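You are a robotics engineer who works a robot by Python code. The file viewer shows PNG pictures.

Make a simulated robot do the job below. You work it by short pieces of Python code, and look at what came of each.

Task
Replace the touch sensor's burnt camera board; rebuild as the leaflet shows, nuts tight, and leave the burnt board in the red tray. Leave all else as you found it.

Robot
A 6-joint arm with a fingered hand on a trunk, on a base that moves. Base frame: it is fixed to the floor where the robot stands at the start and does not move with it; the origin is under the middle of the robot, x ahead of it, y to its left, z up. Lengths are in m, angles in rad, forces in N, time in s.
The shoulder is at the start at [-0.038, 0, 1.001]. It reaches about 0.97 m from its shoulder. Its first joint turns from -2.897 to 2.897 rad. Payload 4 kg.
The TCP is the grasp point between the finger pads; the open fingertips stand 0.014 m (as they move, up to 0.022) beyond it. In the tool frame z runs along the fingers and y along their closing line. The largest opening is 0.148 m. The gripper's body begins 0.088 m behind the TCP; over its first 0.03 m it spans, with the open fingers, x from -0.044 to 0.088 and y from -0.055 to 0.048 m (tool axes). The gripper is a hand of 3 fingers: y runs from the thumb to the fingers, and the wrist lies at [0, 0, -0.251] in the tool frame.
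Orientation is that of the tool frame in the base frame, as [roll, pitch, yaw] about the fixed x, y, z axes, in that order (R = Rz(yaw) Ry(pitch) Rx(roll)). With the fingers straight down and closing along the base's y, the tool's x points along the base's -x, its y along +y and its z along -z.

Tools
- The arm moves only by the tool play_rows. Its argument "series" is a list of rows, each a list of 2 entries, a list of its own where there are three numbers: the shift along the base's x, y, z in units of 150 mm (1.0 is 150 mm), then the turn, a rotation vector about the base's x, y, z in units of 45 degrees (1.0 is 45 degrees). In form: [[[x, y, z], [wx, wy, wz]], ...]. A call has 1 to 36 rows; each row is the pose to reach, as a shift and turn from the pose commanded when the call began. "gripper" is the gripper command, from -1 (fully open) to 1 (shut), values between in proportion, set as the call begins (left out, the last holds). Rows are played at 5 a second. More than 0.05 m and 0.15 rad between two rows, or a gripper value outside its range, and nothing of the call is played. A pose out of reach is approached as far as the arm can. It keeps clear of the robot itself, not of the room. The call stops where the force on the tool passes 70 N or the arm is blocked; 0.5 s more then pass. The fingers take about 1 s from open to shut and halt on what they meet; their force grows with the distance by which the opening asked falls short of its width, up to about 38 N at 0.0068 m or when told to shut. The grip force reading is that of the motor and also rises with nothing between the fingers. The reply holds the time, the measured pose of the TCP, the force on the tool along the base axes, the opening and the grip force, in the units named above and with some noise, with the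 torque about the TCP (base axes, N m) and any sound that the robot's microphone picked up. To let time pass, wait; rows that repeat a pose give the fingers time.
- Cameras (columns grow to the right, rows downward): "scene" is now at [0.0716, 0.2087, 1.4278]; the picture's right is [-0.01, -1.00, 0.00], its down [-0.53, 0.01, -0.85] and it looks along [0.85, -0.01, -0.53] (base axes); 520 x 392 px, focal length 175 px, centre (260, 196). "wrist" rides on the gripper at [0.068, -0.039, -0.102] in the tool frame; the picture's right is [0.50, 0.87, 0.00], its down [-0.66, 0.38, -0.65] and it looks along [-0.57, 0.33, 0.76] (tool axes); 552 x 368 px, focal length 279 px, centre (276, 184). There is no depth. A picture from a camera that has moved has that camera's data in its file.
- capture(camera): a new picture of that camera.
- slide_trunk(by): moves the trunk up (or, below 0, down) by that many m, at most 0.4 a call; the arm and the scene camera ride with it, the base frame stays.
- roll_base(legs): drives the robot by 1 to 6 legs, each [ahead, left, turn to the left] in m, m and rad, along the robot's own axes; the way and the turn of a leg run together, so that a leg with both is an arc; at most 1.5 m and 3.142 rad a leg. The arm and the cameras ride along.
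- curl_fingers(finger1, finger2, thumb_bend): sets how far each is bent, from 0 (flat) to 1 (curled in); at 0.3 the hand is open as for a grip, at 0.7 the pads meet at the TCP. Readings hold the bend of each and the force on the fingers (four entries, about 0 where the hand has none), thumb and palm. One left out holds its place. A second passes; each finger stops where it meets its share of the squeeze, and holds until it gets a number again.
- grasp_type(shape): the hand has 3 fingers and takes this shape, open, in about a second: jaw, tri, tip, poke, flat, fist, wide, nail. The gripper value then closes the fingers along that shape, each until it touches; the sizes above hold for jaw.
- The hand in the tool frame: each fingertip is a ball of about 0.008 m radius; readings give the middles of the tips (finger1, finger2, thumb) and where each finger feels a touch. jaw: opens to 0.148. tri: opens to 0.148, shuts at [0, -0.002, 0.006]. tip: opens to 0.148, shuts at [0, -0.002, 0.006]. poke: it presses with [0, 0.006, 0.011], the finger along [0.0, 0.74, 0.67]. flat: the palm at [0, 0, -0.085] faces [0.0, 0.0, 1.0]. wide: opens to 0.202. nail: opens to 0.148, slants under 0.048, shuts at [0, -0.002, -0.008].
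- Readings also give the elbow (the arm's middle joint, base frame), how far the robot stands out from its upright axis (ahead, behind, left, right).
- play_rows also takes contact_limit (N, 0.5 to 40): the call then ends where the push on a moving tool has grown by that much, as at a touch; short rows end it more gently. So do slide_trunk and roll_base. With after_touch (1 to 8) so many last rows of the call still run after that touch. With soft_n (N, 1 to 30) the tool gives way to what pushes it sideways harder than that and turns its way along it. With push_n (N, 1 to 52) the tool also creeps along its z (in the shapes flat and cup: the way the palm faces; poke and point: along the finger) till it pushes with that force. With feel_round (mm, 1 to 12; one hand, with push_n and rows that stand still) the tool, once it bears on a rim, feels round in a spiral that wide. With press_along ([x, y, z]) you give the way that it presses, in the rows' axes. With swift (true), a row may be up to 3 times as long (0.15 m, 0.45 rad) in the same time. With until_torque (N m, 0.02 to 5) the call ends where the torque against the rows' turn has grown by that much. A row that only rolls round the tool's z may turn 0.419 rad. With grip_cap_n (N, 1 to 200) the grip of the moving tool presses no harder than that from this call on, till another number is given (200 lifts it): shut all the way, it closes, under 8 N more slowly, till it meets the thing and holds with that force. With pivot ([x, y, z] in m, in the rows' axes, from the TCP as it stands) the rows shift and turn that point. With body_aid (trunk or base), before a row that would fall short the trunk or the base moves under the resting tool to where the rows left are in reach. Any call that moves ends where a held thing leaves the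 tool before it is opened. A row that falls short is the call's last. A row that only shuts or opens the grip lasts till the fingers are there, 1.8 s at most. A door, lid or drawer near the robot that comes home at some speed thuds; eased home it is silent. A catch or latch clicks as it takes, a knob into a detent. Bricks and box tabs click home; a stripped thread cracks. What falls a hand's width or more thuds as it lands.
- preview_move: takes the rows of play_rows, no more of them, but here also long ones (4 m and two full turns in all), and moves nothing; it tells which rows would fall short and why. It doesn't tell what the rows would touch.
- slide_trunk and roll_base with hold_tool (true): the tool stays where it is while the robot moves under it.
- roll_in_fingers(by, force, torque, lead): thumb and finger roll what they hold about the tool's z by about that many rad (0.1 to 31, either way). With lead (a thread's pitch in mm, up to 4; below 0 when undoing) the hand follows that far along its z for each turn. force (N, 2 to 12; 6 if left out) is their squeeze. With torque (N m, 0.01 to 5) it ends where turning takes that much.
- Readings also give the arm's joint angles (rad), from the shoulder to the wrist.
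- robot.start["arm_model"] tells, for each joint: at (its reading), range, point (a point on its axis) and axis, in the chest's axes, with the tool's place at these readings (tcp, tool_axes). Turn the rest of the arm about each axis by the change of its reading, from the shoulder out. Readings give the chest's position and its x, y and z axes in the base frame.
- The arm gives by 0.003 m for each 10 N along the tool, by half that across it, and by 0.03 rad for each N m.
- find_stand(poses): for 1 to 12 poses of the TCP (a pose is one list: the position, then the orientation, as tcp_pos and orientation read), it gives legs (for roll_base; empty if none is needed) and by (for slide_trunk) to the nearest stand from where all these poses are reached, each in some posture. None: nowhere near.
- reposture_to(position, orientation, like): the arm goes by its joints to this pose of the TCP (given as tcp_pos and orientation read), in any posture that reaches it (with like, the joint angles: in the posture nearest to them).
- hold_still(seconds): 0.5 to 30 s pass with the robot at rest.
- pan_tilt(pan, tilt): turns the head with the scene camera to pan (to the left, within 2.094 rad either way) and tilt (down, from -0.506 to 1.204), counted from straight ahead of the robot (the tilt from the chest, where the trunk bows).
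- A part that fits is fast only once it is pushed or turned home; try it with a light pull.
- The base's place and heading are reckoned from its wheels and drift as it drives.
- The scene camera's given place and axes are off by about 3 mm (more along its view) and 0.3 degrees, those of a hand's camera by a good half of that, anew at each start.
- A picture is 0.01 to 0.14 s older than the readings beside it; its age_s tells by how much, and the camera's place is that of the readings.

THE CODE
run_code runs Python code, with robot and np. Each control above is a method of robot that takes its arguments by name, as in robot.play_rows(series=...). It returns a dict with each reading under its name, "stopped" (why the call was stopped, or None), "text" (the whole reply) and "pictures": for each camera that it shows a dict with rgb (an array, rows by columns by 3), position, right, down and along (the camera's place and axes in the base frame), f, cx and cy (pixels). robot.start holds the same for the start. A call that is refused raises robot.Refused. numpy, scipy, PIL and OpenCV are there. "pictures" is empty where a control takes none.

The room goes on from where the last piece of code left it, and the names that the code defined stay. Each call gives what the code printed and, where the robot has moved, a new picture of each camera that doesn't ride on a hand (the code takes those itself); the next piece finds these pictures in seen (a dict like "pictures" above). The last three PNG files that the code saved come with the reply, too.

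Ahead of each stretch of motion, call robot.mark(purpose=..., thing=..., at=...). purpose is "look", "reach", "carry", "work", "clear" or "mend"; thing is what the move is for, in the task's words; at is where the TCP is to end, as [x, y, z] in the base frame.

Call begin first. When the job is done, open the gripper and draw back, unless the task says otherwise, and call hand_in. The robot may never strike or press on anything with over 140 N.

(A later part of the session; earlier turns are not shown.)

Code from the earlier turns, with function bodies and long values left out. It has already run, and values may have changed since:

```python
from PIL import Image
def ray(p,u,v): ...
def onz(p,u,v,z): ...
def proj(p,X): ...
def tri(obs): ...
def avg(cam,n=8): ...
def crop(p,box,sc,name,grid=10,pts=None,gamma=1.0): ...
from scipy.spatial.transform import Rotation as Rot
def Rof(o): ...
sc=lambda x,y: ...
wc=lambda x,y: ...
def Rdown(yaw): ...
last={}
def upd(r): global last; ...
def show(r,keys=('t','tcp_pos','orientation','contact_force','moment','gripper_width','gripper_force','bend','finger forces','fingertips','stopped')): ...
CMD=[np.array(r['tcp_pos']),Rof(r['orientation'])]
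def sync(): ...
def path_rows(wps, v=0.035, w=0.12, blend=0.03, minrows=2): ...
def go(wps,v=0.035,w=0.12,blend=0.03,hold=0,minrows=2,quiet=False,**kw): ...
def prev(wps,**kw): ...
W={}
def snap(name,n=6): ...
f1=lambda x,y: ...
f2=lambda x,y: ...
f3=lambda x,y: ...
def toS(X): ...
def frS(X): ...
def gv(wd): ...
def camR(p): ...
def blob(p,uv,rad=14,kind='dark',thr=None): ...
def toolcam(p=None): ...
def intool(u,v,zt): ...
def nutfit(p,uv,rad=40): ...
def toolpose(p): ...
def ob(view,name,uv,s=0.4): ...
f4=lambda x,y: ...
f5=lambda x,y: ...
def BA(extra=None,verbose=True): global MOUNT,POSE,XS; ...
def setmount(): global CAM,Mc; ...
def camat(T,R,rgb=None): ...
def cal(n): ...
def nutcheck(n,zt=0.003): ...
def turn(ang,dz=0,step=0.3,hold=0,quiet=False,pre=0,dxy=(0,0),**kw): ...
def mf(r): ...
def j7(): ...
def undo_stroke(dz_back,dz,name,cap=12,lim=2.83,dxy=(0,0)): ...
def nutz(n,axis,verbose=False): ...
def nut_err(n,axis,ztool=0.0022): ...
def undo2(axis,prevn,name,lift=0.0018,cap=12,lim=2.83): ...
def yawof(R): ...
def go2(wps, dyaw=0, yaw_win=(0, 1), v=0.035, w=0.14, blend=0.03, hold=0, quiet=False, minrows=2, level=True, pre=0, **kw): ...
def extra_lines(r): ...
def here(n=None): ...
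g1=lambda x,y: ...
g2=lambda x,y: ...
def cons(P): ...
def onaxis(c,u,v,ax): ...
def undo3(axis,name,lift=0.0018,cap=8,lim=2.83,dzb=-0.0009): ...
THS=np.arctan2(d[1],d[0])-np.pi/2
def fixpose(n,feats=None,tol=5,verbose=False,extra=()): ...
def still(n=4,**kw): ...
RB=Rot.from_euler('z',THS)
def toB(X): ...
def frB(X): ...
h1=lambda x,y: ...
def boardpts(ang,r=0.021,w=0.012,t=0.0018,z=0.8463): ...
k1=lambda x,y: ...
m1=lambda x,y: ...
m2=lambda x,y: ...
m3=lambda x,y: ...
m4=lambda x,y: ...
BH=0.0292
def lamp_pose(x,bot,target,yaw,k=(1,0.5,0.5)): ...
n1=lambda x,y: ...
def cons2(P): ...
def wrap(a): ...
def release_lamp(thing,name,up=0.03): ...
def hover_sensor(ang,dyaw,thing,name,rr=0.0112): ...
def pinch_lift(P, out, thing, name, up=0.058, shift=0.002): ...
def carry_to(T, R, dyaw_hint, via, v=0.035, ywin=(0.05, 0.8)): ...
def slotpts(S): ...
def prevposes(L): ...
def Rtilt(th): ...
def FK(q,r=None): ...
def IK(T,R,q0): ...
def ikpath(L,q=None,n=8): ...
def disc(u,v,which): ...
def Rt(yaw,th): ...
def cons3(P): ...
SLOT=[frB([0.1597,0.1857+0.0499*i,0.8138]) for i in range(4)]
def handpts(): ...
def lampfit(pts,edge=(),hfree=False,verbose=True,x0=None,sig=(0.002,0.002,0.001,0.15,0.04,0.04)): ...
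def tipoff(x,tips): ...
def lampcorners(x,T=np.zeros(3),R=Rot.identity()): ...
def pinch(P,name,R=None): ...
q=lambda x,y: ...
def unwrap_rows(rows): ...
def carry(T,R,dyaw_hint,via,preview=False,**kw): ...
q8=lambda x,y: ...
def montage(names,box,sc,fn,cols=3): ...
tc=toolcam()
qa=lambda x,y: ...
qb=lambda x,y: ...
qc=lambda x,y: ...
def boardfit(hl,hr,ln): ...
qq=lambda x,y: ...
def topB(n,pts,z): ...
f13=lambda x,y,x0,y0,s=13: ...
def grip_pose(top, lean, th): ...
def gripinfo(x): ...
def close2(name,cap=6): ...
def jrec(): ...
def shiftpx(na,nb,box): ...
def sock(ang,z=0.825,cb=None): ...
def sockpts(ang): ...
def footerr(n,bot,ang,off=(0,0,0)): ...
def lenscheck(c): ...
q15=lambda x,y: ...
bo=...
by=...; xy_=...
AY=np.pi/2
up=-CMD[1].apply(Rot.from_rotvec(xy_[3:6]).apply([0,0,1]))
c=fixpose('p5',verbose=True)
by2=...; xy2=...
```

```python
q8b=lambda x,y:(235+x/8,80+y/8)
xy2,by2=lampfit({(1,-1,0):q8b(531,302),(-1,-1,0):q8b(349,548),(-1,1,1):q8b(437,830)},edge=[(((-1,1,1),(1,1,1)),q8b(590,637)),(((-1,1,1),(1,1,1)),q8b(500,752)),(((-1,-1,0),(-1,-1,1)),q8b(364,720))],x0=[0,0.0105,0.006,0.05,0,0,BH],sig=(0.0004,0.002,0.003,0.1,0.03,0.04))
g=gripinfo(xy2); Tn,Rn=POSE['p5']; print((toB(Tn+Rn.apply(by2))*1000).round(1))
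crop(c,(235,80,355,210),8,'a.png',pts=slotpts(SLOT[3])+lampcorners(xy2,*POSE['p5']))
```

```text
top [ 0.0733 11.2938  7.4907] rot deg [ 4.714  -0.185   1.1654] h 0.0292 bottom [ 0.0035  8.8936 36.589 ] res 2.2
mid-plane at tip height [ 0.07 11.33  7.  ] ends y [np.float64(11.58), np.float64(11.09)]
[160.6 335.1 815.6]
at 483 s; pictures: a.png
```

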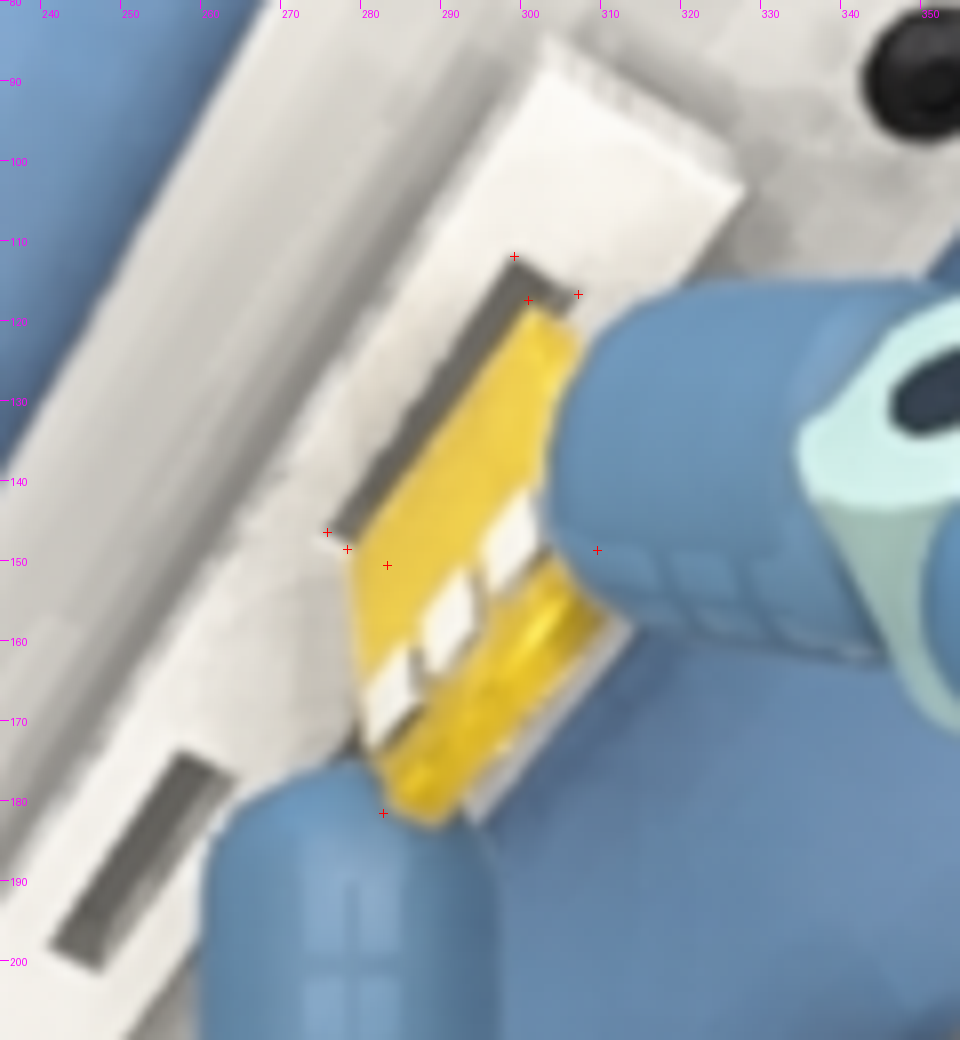

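```python
here('p5')
robot.mark(purpose='mend',thing='yellow lamp board',at=list(CMD[0]+RB.apply([-0.005,0,-0.009])))
x=CMD[0].copy()
r=go([(x+RB.apply([-0.0008,0,-0.0012]),None),(x+RB.apply([-0.0012,0,-0.0065]),None)],v=0.0015,blend=0.001,contact_limit=1.8)
snap('p6',10); c=fixpose('p6',verbose=True); Tn,Rn=POSE['p6']; print((toB(Tn+Rn.apply(by2))*1000).round(1),extra_lines(r))
crop(c,(235,80,355,210),8,'a.png',pts=slotpts(SLOT[3])+lampcorners(xy2,*POSE['p6']))
```

```text
t: 484.4 | tcp_pos: [1.0703, 0.3513, 0.8462] | orientation: [-3.05, 0.002, 1.682] | contact_force: [-0.2, 0.0, 0.2] | moment: [0.03, 0.02, -0.02] | gripper_width: 0.0943 | gripper_force: 4.8 | bend: [0.63, 0.63, 0.3] | finger forces: [4.8, 4.9, 0.0, 0.0, 0.1, 0.0] | fingertips: [[0.0181, 0.0106, 0.0075], [-0.0177, 0.01, 0.0068], [0.0003, -0.0969, -0.0009]] | stopped: None
  fix p6 ['rS1', 'rS2', 'rS3', 'rS4'] [-0.1221  0.7069  0.0556  0.0571  0.0438 -0.3075] 0.4 [1.0696 0.3507 0.8467] [-3.0509  0.0001  1.683 ]
[159.7 335.2 809.4] ['touch: [[0.0122, 0.0113, 0.0068], [-0.0118, 0.0103, 0.0068], -]']
at 484 s; pictures: scene, a.png
```

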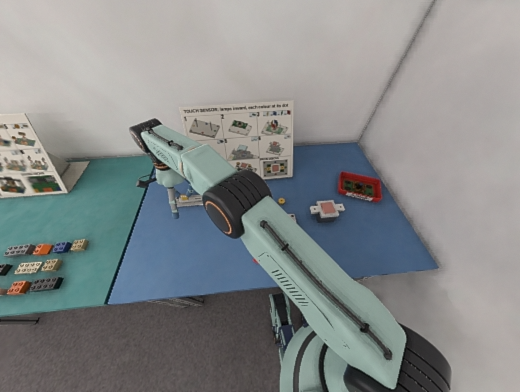

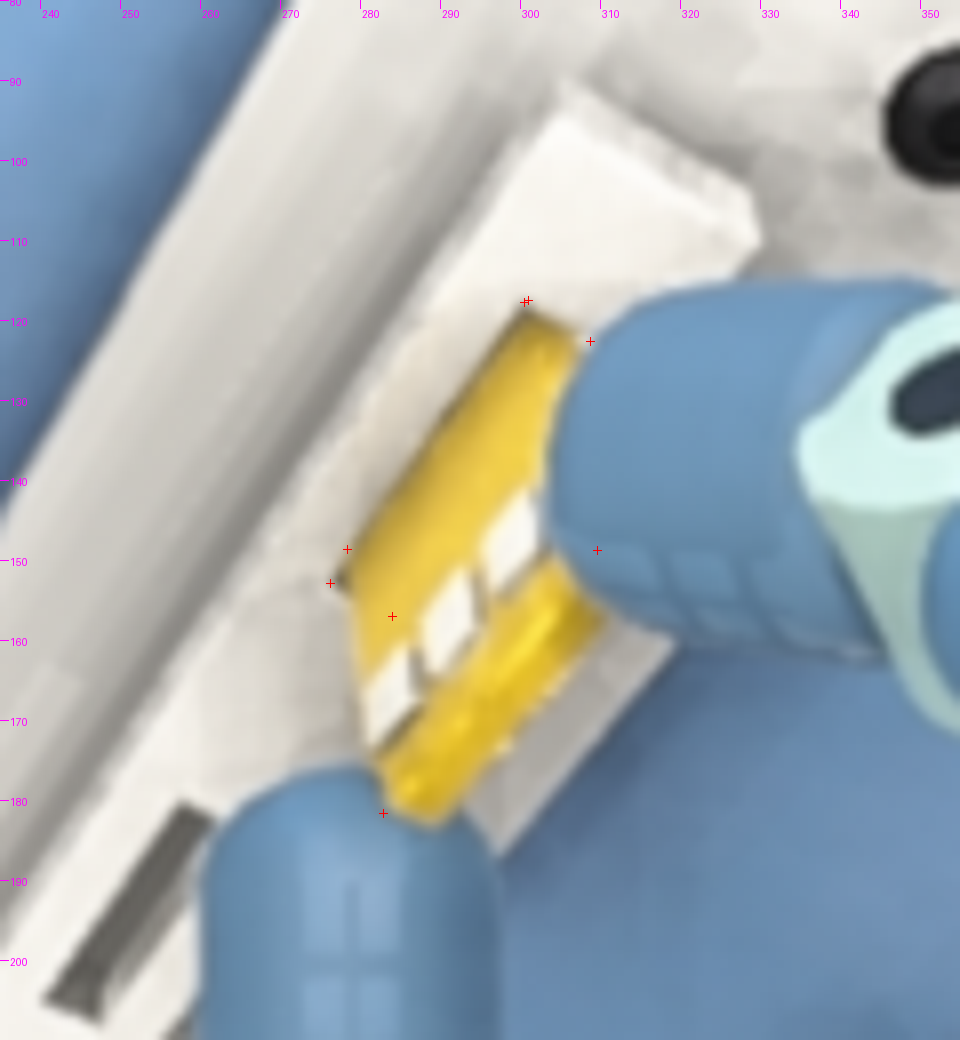

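```python
here('p6'); x=CMD[0].copy()
r=go([(x+RB.apply([-0.0015,0,-0.0018]),None),(x+RB.apply([-0.0052,0,-0.0028]),None)],v=0.002,blend=0.001,contact_limit=2.5)
r=upd(robot.curl_fingers(finger1=0.595,finger2=0.595)); print(r['bend'],r['finger forces'])
snap('p7',10); c=fixpose('p7',verbose=True)
crop(c,(255,110,345,210),12,'a.png',pts=slotpts(SLOT[3]))
```

```text
t: 485.7 | tcp_pos: [1.0655, 0.3506, 0.8444] | orientation: [-3.052, 0.002, 1.682] | contact_force: [-0.4, -0.3, 0.6] | moment: [0.0, -0.01, 0.02] | gripper_width: 0.0944 | gripper_force: 4.5 | bend: [0.63, 0.63, 0.3] | finger forces: [4.8, 4.8, 0.0, 0.0, 0.0, 0.0] | fingertips: [[0.0181, 0.0106, 0.0075], [-0.0177, 0.01, 0.0068], [0.0003, -0.0969, -0.0009]] | stopped: None
[0.59, 0.6, 0.3] [0.0, 0.0, 0.0, 0.1, 0.0, 0.0]
  fix p7 ['rS1', 'rS2', 'rS3', 'rS4'] [-0.0271  0.0239  0.1428  0.2267 -0.1683 -0.5882] 1.5 [1.0647 0.3502 0.844 ] [-3.05   -0.0001  1.6827]
at 487 s; pictures: scene, a.png
```

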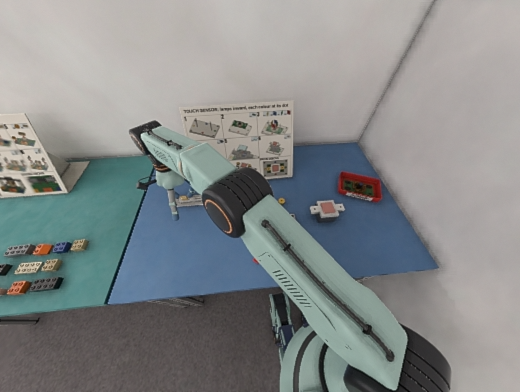

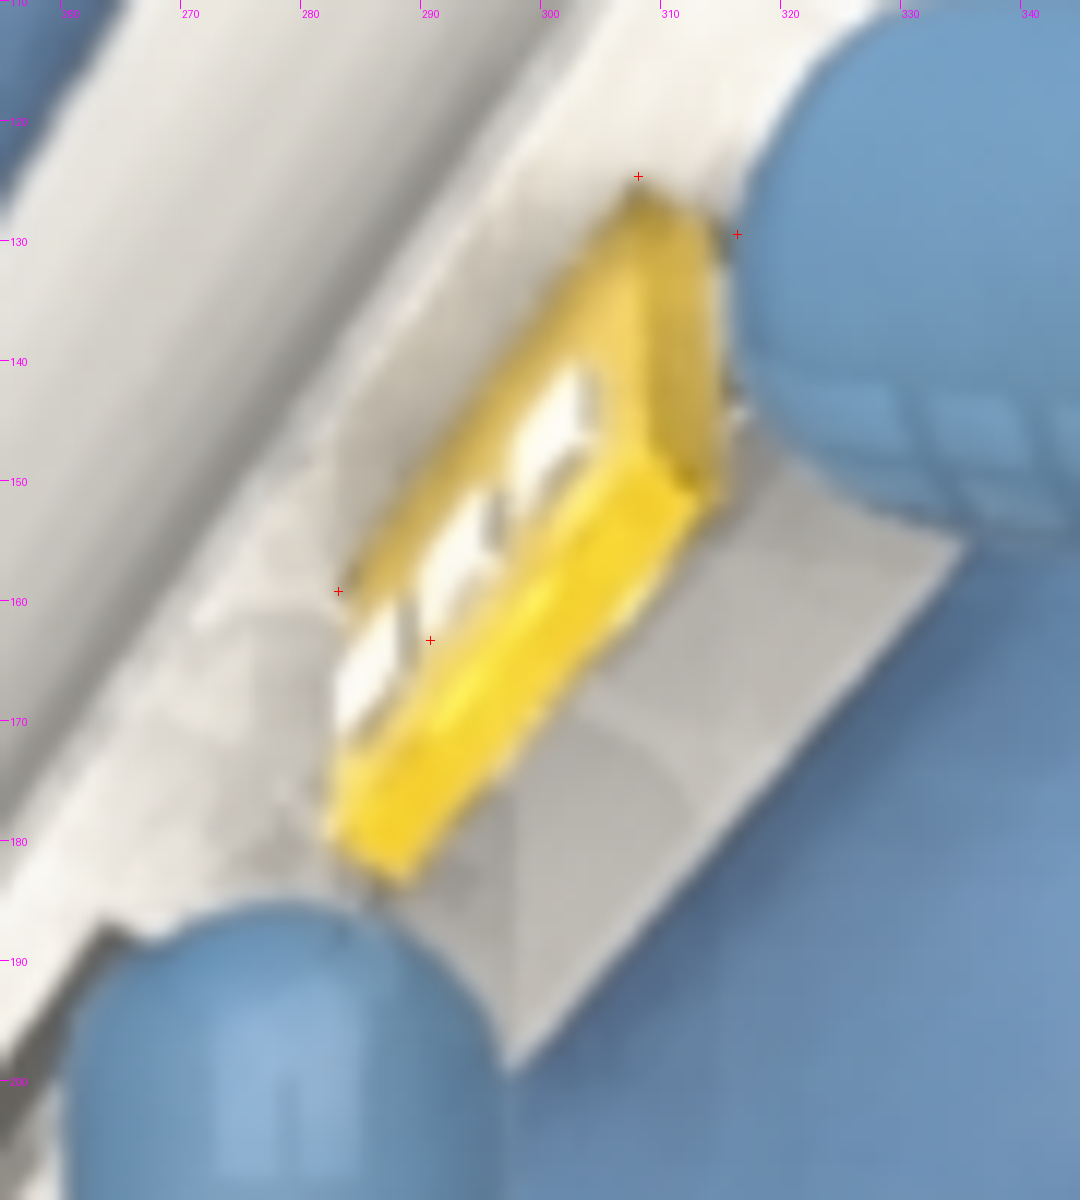

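```python
top=topB('p7',[q(*p) for p in[(650,462),(725,503),(325,845),(405,885)]],0.8352)
lean=np.arctan2(top[0]-0.159,0.0214); print(np.degrees(lean))
GP=np.array([0,0.0121,0.0064])
Pg,Rg=grip_pose(top,lean,np.radians(-3)); here('p7'); print(RB.inv().apply(Pg-CMD[0])*1000)
go([(Pg,Rg)],v=0.004,w=0.05,quiet=True,hold=1)
snap('p8',10); c=fixpose('p8',verbose=True); G=frB(np.array(top)-0.007*np.array([np.sin(lean),0,np.cos(lean)])); print('grip point in tool',POSE['p8'][1].inv().apply(G-POSE['p8'][0])*1000,last['finger forces'])
crop(c,(255,110,345,210),12,'a.png')
```

```text
p7 [[158.3, 347.0], [161.8, 347.0], [157.2, 323.4], [161.3, 323.5]] [159.65 335.22 835.2 ]
1.7359977738076948
[ -2.2586  -0.0392 -10.0644]
  fix p8 ['rS1', 'rS2', 'rS3'] [ 0.11   -0.0599 -0.2577  0.5857  0.1381 -0.1096] 0.5 [1.0619 0.3498 0.8337] [3.0842 0.0015 1.6898]
grip point in tool [-0.0609 12.648   6.2025] [0.0, 0.0, 0.0, 0.0, 0.0, 0.1]
at 488 s; pictures: scene, a.png
```

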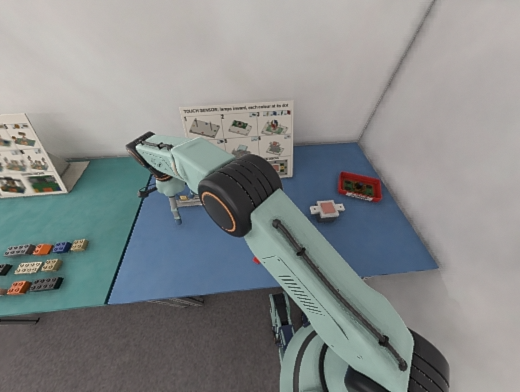

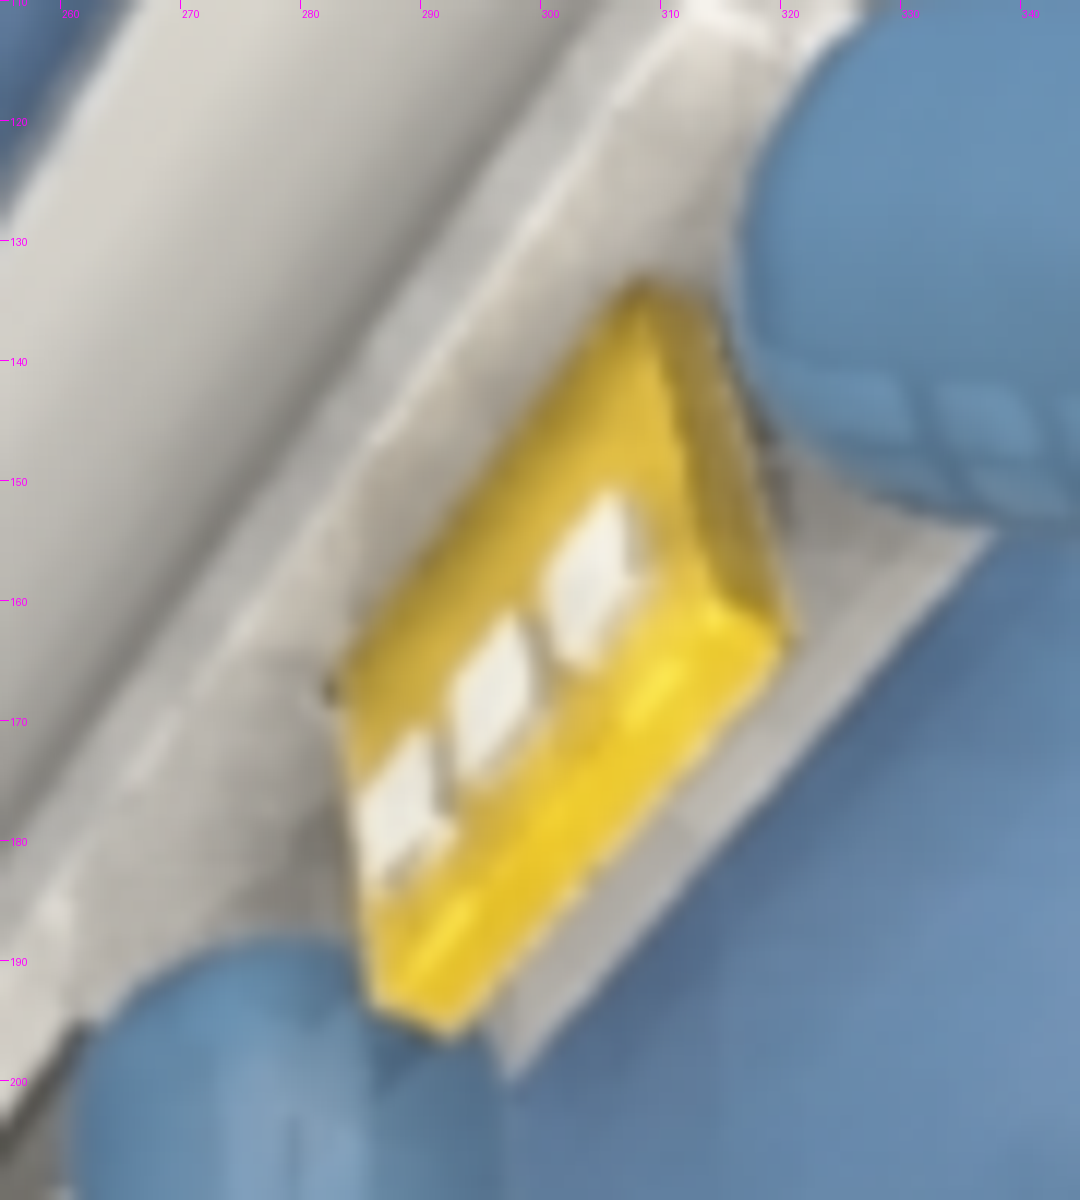

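```python
zt=POSE['p8'][1].inv().apply(frB(top)-POSE['p8'][0]); print(zt*1000)
xo,bo=lampfit({(1,-1,1):q(722,603),(1,1,1):q(795,642),(-1,-1,1):q(370,1005),(-1,1,1):q(452,1043)},x0=[0,0.0126,zt[2],0.08,0,0,BH],sig=(0.002,0.002,0.0004,0.01,0.01,0.04))
g=gripinfo(xo); gg=g
if g[1]>0.0125:
    here('p8'); go([(CMD[0]+CMD[1].apply([0.0,0.0006,0.0]),None)],v=0.002,quiet=True,hold=1)
    snap('p9o',10); fixpose('p9o',verbose=True)
    d,mx=shiftpx('p8','p9o',(286,150,314,184)); gg=intool(*(proj(tc,g)+d),0.007); print(d,mx,gg*1000)
if abs(gg[0])<0.001 and 0.0114<gg[1]<0.0127:
    c=close2('p10'); crop(c,(255,110,345,210),12,'a.png')
```

```text
[-0.0726 13.261  -0.7706]
top [ 0.2115 13.0949 -0.9663] rot deg [ 4.5184 -0.3785  1.4593] h 0.0292 bottom [ 0.0481 10.7924 28.1423] res 1.5
mid-plane at tip height [ 0.17 12.47  6.98] ends y [np.float64(12.77), np.float64(12.16)]
touch [3.1, 3.1] held [4.9, 4.7, 0.1, 0.0, 0.0, 0.1] [[0.0164, 0.0086, 0.0063], [-0.0188, 0.0102, 0.0071]] [0.06 0.03 0.08] ['touch: [[0.0111, 0.0092, 0.0052], [-0.013, 0.0114, 0.0077], -]']
  fix p10 ['rS1', 'rS2', 'rS3', 'rS4'] [ 0.0178 -0.0006 -0.2616  0.6219  0.1736 -0.0862] 0.6 [1.0619 0.3499 0.8337] [3.0845 0.0016 1.6898]
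at 490 s; pictures: scene, a.png
```

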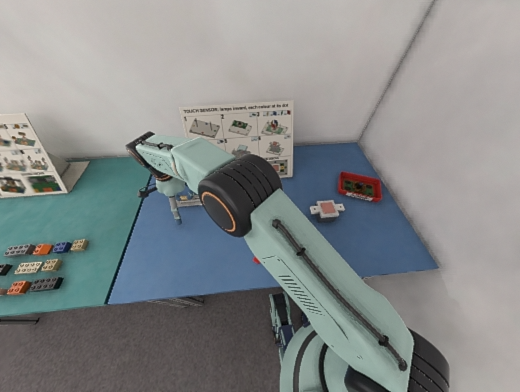

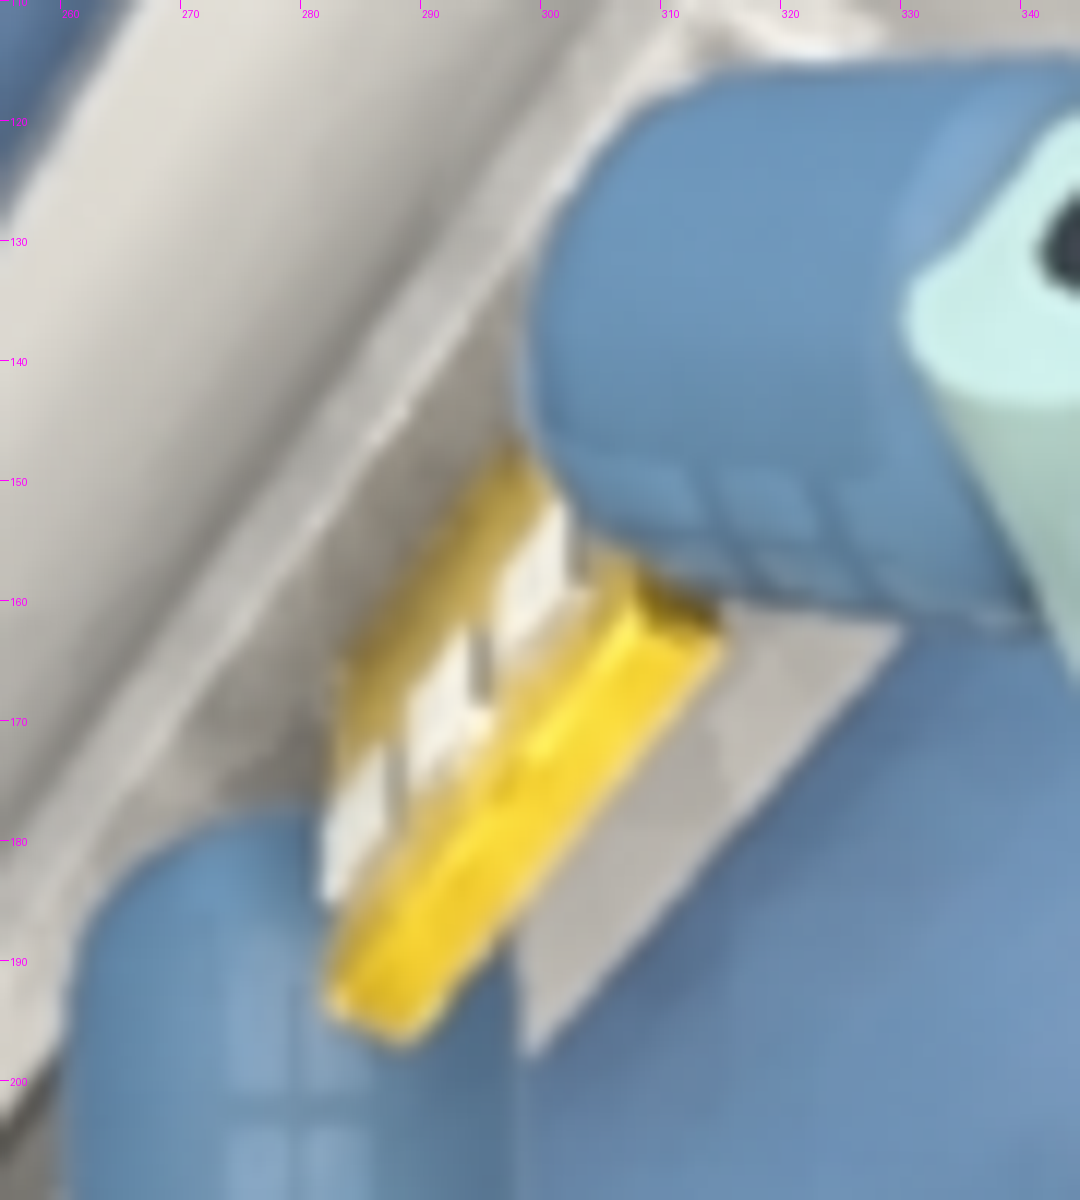

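```python
xy_,by=lampfit({(1,-1,1):q(637,605),(1,1,1):q(725,645),(-1,-1,1):q(322,1005),(-1,1,1):q(408,1050)},edge=[(((-1,-1,0),(-1,-1,1)),q(335,680))],x0=[-0.001,0.0105,-0.0012,-0.03,0,0,BH],sig=(0.002,0.002,0.0004,0.03,0.015,0.04))
g=gripinfo(xy_); assert 0.0094<g[1]<0.0115
here('p10')
robot.mark(purpose='carry',thing='yellow lamp board',at=list(frB([-0.0006,0.0105,0.846])))
up=-CMD[1].apply(Rot.from_rotvec(xy_[3:6]).apply([0,0,1]))
r=go([(CMD[0]+up*0.005,None)],v=0.0012,contact_limit=2)
snap('p11',10); c=fixpose('p11',verbose=True); crop(c,(255,110,345,210),12,'a.png')
print(shiftpx('p10','p11',(284,160,308,190)),POSE['p11'][0]-POSE['p10'][0])
```

```text
top [-1.0015 10.9388 -1.241 ] rot deg [-2.212  -0.0157 -1.0513] h 0.0292 bottom [-0.9992 12.0658 27.9372] res 1.0
mid-plane at tip height [-1.   11.26  6.99] ends y [np.float64(11.04), np.float64(11.48)]
t: 491.3 | tcp_pos: [1.063, 0.3497, 0.8395] | orientation: [3.086, 0.002, 1.691] | contact_force: [0.9, -0.7, -0.6] | moment: [0.01, -0.01, 0.0] | gripper_width: 0.0924 | gripper_force: 5.1 | bend: [0.64, 0.62, 0.3] | finger forces: [4.8, 4.8, 0.0, 0.0, 0.1, 0.0] | fingertips: [[0.0164, 0.0086, 0.0063], [-0.0188, 0.0102, 0.0071], [0.0003, -0.0969, -0.0009]] | stopped: None
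  fix p11 ['rS1', 'rS2', 'rS3', 'rS4'] [-0.4372  0.529  -0.1866  0.5167  0.1633 -1.2592] 0.9 [1.0621 0.3499 0.839 ] [3.0858 0.0016 1.6905]
(array([-0.125, -0.125]), 0.9097396731376648) [ 0.0002 -0.      0.0053]
at 491 s; pictures: scene, a.png
```

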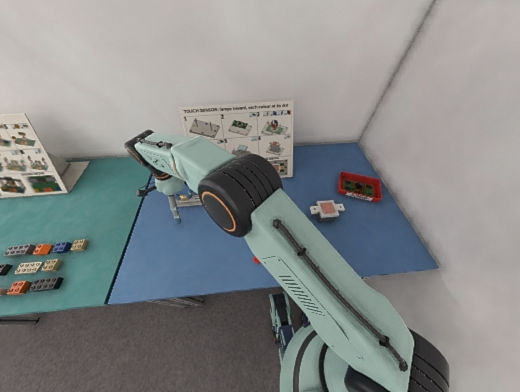

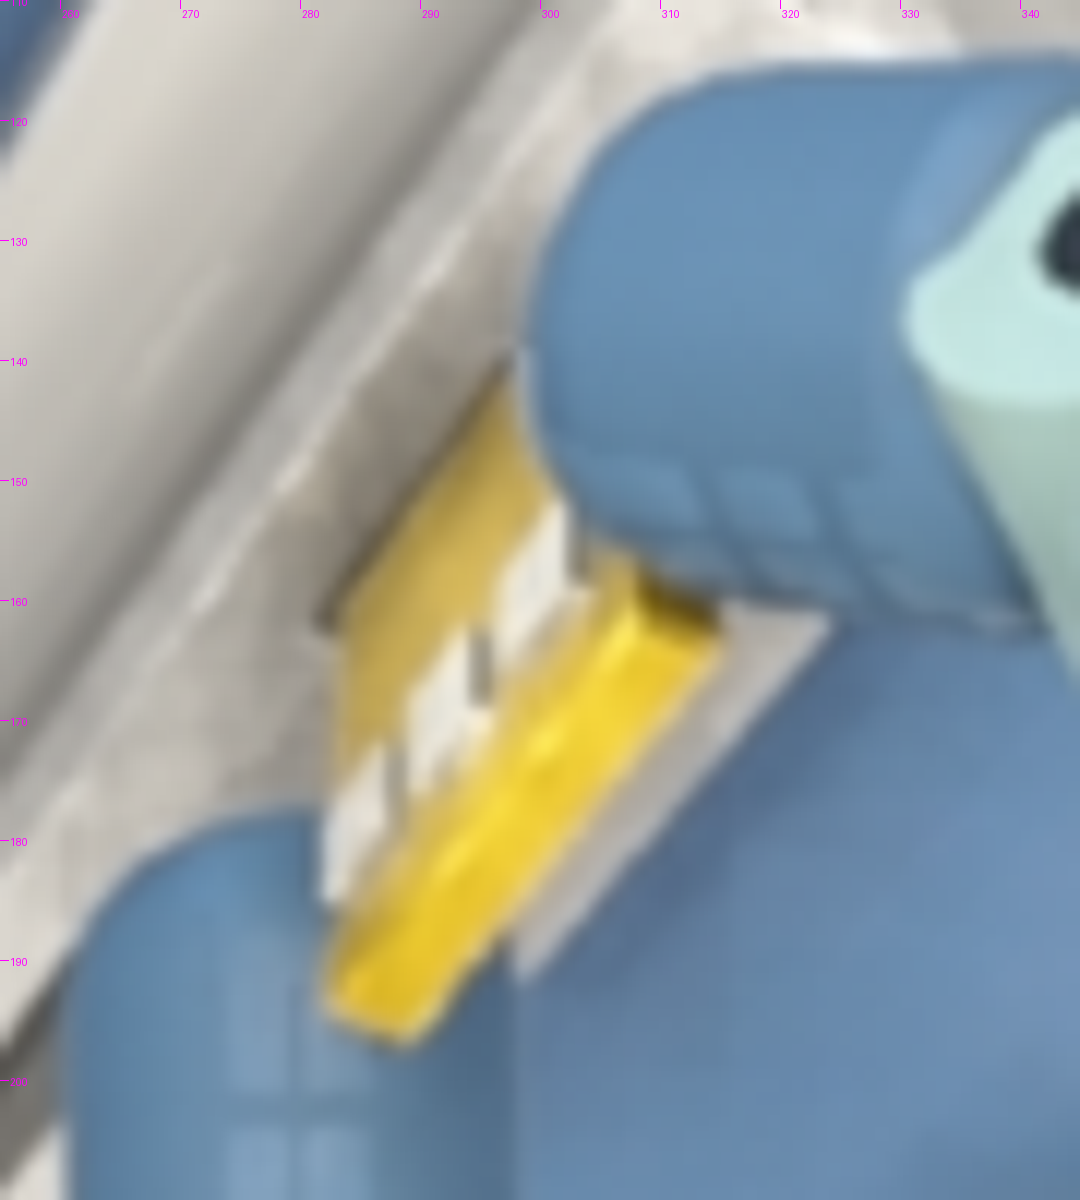

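```python
here('p11')
r=go([(CMD[0]+up*0.009,None)],v=0.0015)
snap('p12',12); c=fixpose('p12',verbose=True); crop(c,(270,120,325,200),15,'a.png',grid=5)
print(shiftpx('p10','p12',(293,153,313,168)),shiftpx('p10','p12',(281,180,297,199)),extra_lines(r))
```

```text
t: 493.2 | tcp_pos: [1.0609, 0.351, 0.8481] | orientation: [3.086, 0.002, 1.691] | contact_force: [0.3, 0.7, -0.4] | moment: [0.02, 0.01, 0.01] | gripper_width: 0.0924 | gripper_force: 4.9 | bend: [0.64, 0.62, 0.3] | finger forces: [4.9, 4.8, 0.0, 0.1, 0.0, 0.0] | fingertips: [[0.0164, 0.0086, 0.0063], [-0.0188, 0.0102, 0.0071], [0.0003, -0.0969, -0.0009]] | stopped: None
  fix p12 ['rS1', 'rS2', 'rS3', 'rS4'] [ 0.4615 -0.2014 -0.0192  0.5684 -0.0219 -0.5186] 0.5 [1.0606 0.3499 0.8485] [3.0859 0.0004 1.6909]
(array([ 0.   , -0.125]), 0.9524508714675903) (array([0., 0.]), 0.9946889877319336) ['touch: [[0.0115, 0.0099, 0.006], [-0.0135, 0.0109, 0.007], -]']
at 493 s; pictures: scene, a.png
```

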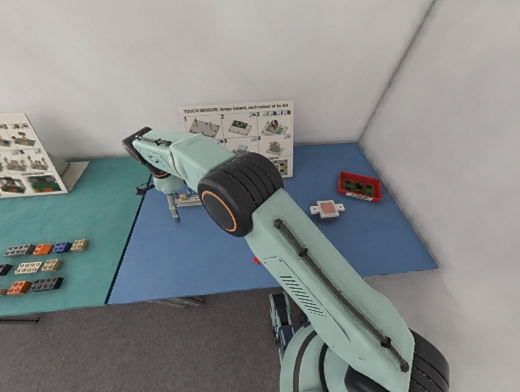

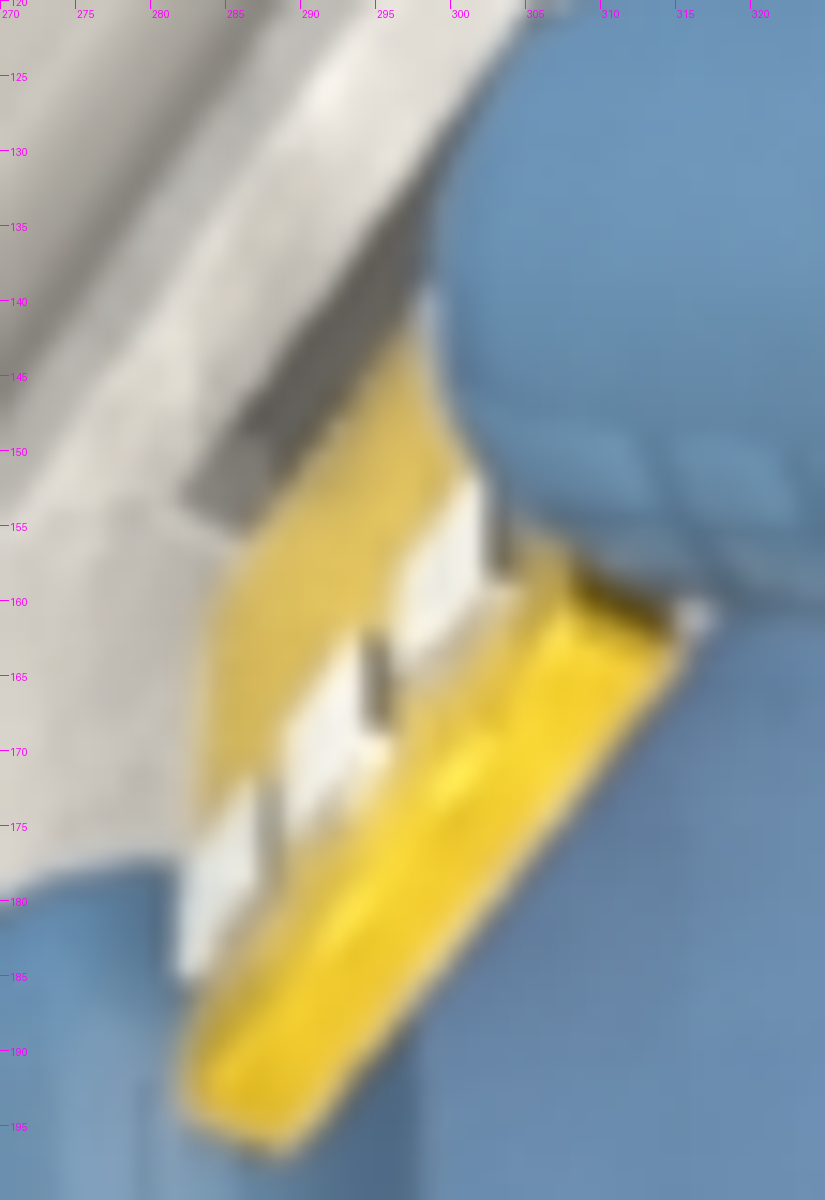

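```python
xy_,by=lampfit({(1,-1,1):q15(575,607),(1,1,1):q15(688,657),(-1,-1,1):q15(178,1107),(-1,1,1):q15(287,1160),(-1,-1,0):q15(205,610)},edge=[(((-1,-1,0),(1,-1,0)),q15(400,335))],x0=[-0.001,0.0109,-0.0012,-0.03,0,0,BH],sig=(0.002,0.002,0.0004,0.1,0.03,0.04))
here('p12'); x=CMD[0].copy()
T,R=lamp_pose(xy_,by,sock(AY,0.829),THS,k=(1,1,1)); print(T,R.as_euler('xyz'))
r=carry(T,R,1.57,[[x[0]-0.004,x[1]-0.004,0.915],[T[0]+0.008,T[1]+0.016,0.926],[T[0],T[1],0.905]],v=0.028,ywin=(0.13,0.76))
snap('p13',12); c=fixpose('p13',verbose=True); Tn,Rn=POSE['p13']; d=lenscheck(c); e=footerr('p13',by,AY,d)
print(shiftpx('p12','p13',(284,160,308,190)))
crop(c,(270,120,325,200),15,'a.png',grid=5,gamma=0.8,pts=sockpts(AY)+lampcorners(xy_,Tn,Rn))
Image.fromarray(W['p13']['rgb']).resize((1104,736),Image.BICUBIC).save('b.png')
```

```text
top [-0.9236 11.0084 -1.2647] rot deg [-2.7209  0.1738 -0.8475] h 0.0292 bottom [-0.8248 12.3939 27.9047] res 1.1
[0.952  0.0094 0.8575] [-3.0941  0.0034 -3.0414]
t: 497.6 | tcp_pos: [0.9526, 0.0094, 0.8565] | orientation: [-3.094, 0.001, -3.042] | contact_force: [-0.7, 0.8, 0.3] | moment: [-0.01, 0.03, 0.01] | gripper_width: 0.0924 | gripper_force: 4.2 | bend: [0.64, 0.62, 0.3] | finger forces: [4.7, 4.7, 0.0, 0.1, 0.0, 0.1] | fingertips: [[0.0164, 0.0086, 0.0063], [-0.0188, 0.0102, 0.0071], [0.0003, -0.0969, -0.0009]] | stopped: None
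  j7 -0.976 ['touch: [[0.0108, 0.0106, 0.0055], [-0.0134, 0.0101, 0.0073], -]']
  fix p13 ['sBR', 'sFL', 'sBL', 'green', 'red', 'rS1', 'rS2'] [-0.3444 -0.5861  0.302  -0.7867  0.0167  0.0536] 0.5 [0.9516 0.0092 0.8566] [-3.0934  0.0014 -3.0409]
lens check [0.09 0.3  0.  ]
p13 foot-slot [-0.54 -0.46  3.17]
(array([ 4.5  , -4.125]), 0.6240261197090149)
at 498 s; pictures: scene, a.png, b.png
```

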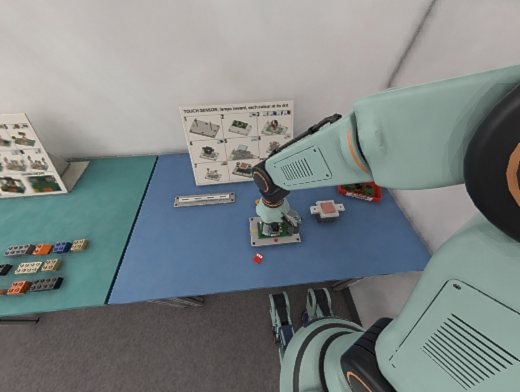

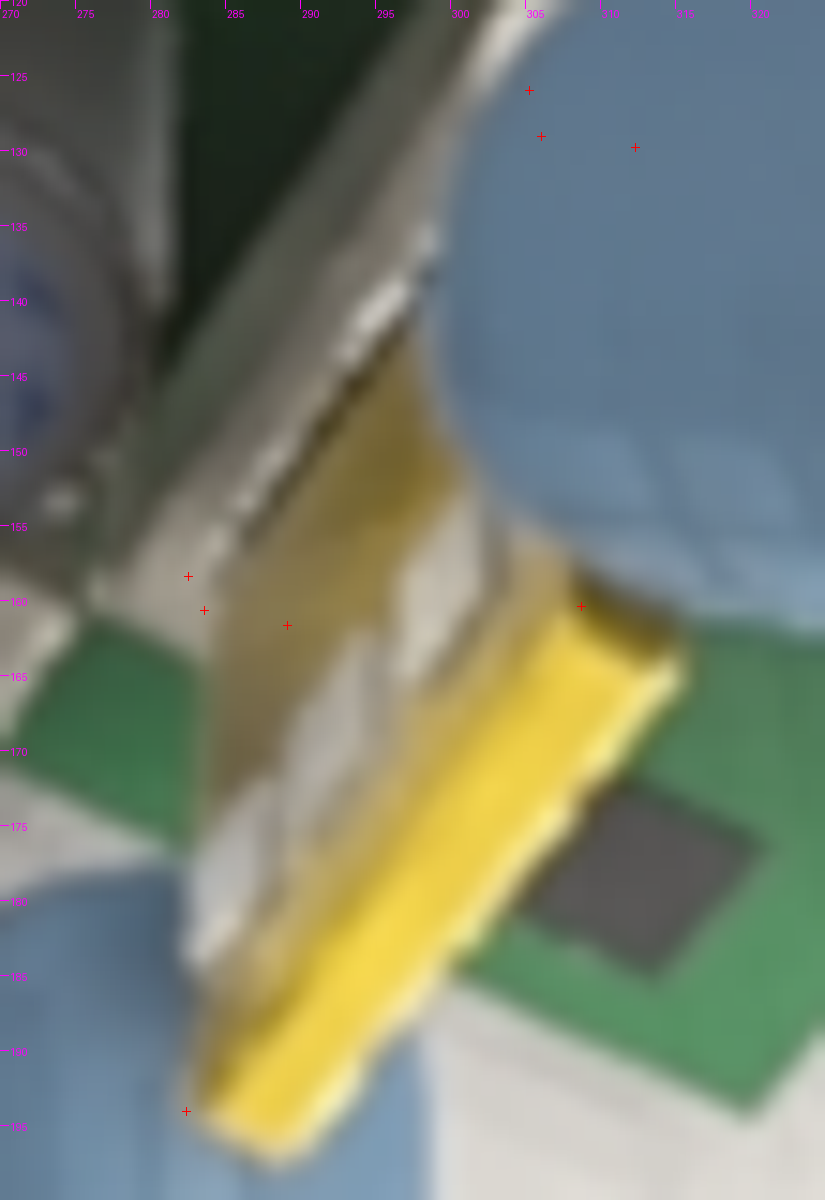

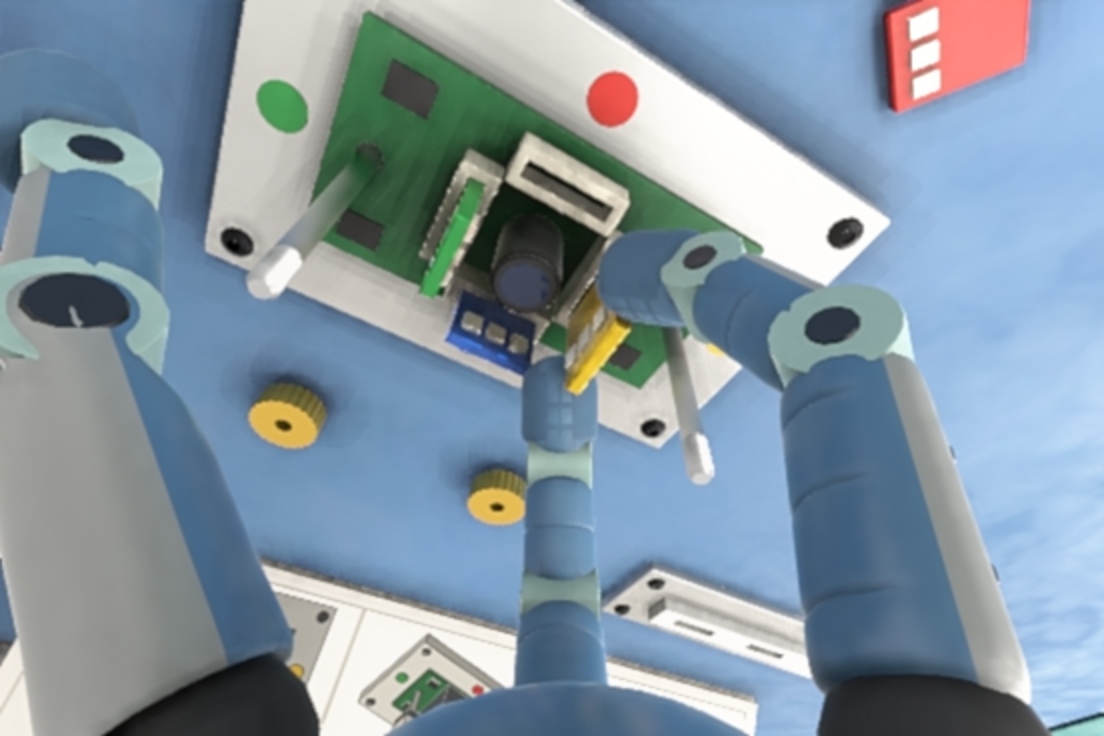

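```python
here('p13')
r=go([(CMD[0]+RB.apply([0.0005,0.0002,-0.0021]),None)],v=0.002,hold=1,quiet=True)
snap('p14',12); c=fixpose('p14',verbose=True); d=lenscheck(c); e=footerr('p14',by,AY,d); Tn,Rn=POSE['p14']
crop(c,(265,120,325,200),15,'a.png',grid=5,gamma=0.7,pts=sockpts(AY)+lampcorners(xy_,Tn,Rn))
```

```text
fix p14 ['sBR', 'sFL', 'sBL', 'green', 'red', 'rS1', 'rS2'] [ 0.049   0.1647  0.1757 -0.8895  0.0685  0.2214] 0.6 [0.9526 0.0097 0.8549] [-3.0937  0.0012 -3.0407]
lens check [0.08 0.26 0.  ]
p14 foot-slot [ 0.49 -0.    1.45]
at 499 s; pictures: scene, a.png
```

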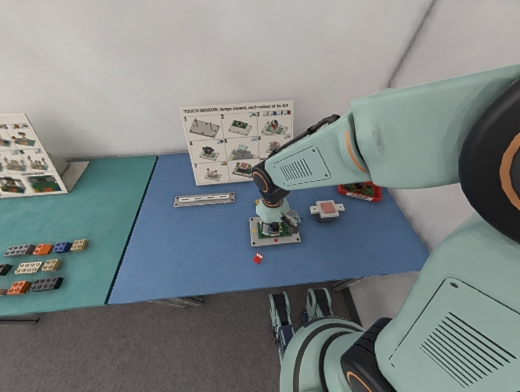

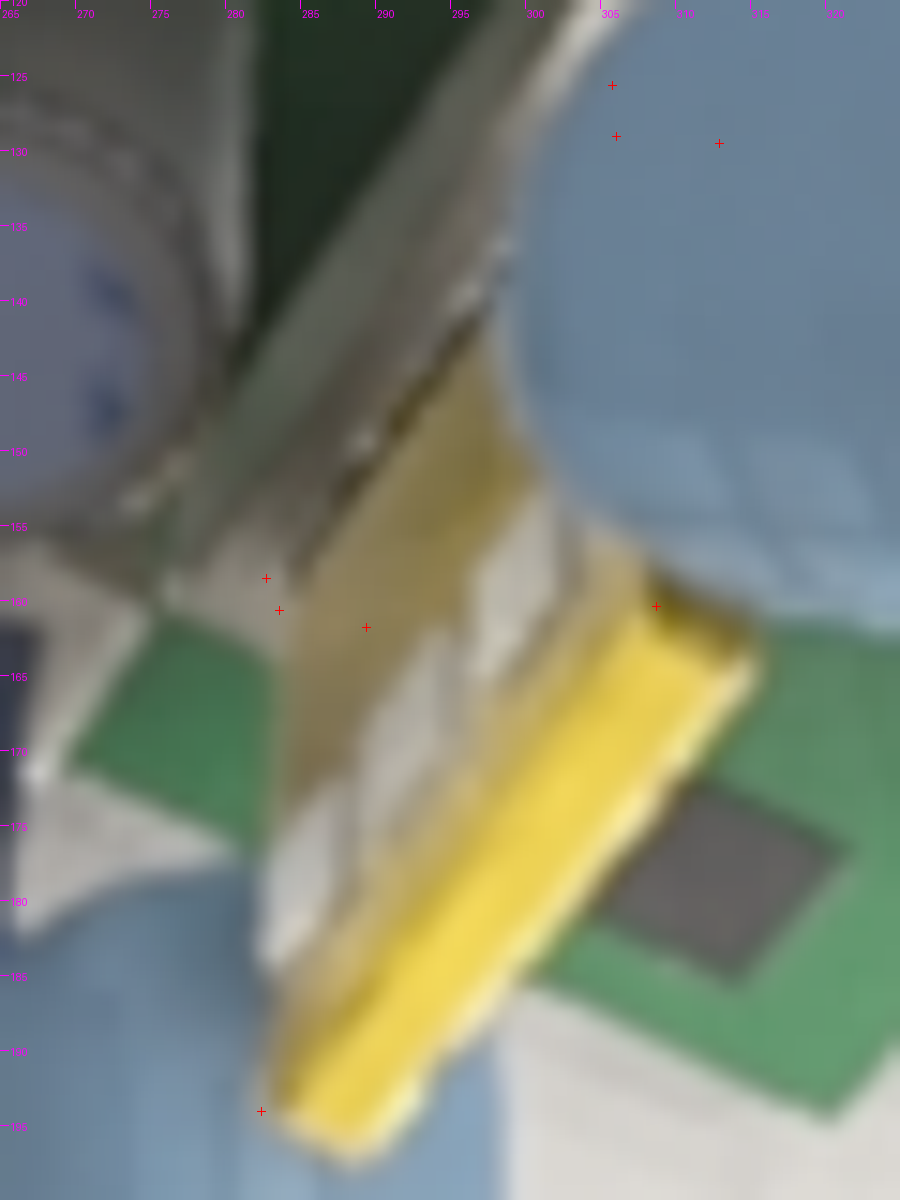

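```python
here('p14')
robot.mark(purpose='work',thing='yellow lamp board',at=list(CMD[0]+[0,0,-0.010]))
P=CMD[0]+RB.apply([-0.00035,0,0])
r=go([(P+[0,0,-0.0003],None),(P+[0,0,-0.0047],None)],v=0.0012,blend=0.001,contact_limit=1.5)
snap('p15',12); c=fixpose('p15',verbose=True); d=lenscheck(c); e=footerr('p15',by,AY,d); Tn,Rn=POSE['p15']
print(shiftpx('p14','p15',(284,165,312,195)))
crop(c,(265,120,325,200),15,'a.png',grid=5,gamma=0.7,pts=sockpts(AY)+lampcorners(xy_,Tn,Rn))
```

```text
t: 500.3 | tcp_pos: [0.9519, 0.0095, 0.8498] | orientation: [-3.094, 0.001, -3.042] | contact_force: [-0.5, -0.5, -0.4] | moment: [0.01, 0.02, -0.03] | gripper_width: 0.0924 | gripper_force: 4.7 | bend: [0.64, 0.62, 0.3] | finger forces: [4.9, 4.7, 0.0, 0.1, 0.1, 0.1] | fingertips: [[0.0164, 0.0086, 0.0063], [-0.0188, 0.0102, 0.0071], [0.0003, -0.0969, -0.0009]] | stopped: None
  fix p15 ['sBR', 'sFL', 'sBL', 'green', 'red', 'rS1', 'rS2'] [ 0.5349  0.7371 -0.08   -0.5547  0.0232 -0.2907] 0.5 [0.9525 0.0106 0.8503] [-3.0932  0.0013 -3.0412]
lens check [0.14 0.33 0.  ]
p15 foot-slot [ 0.4   0.85 -3.18]
(array([-1.5 ,  2.75]), 0.9379064440727234)
at 500 s; pictures: scene, a.png
```

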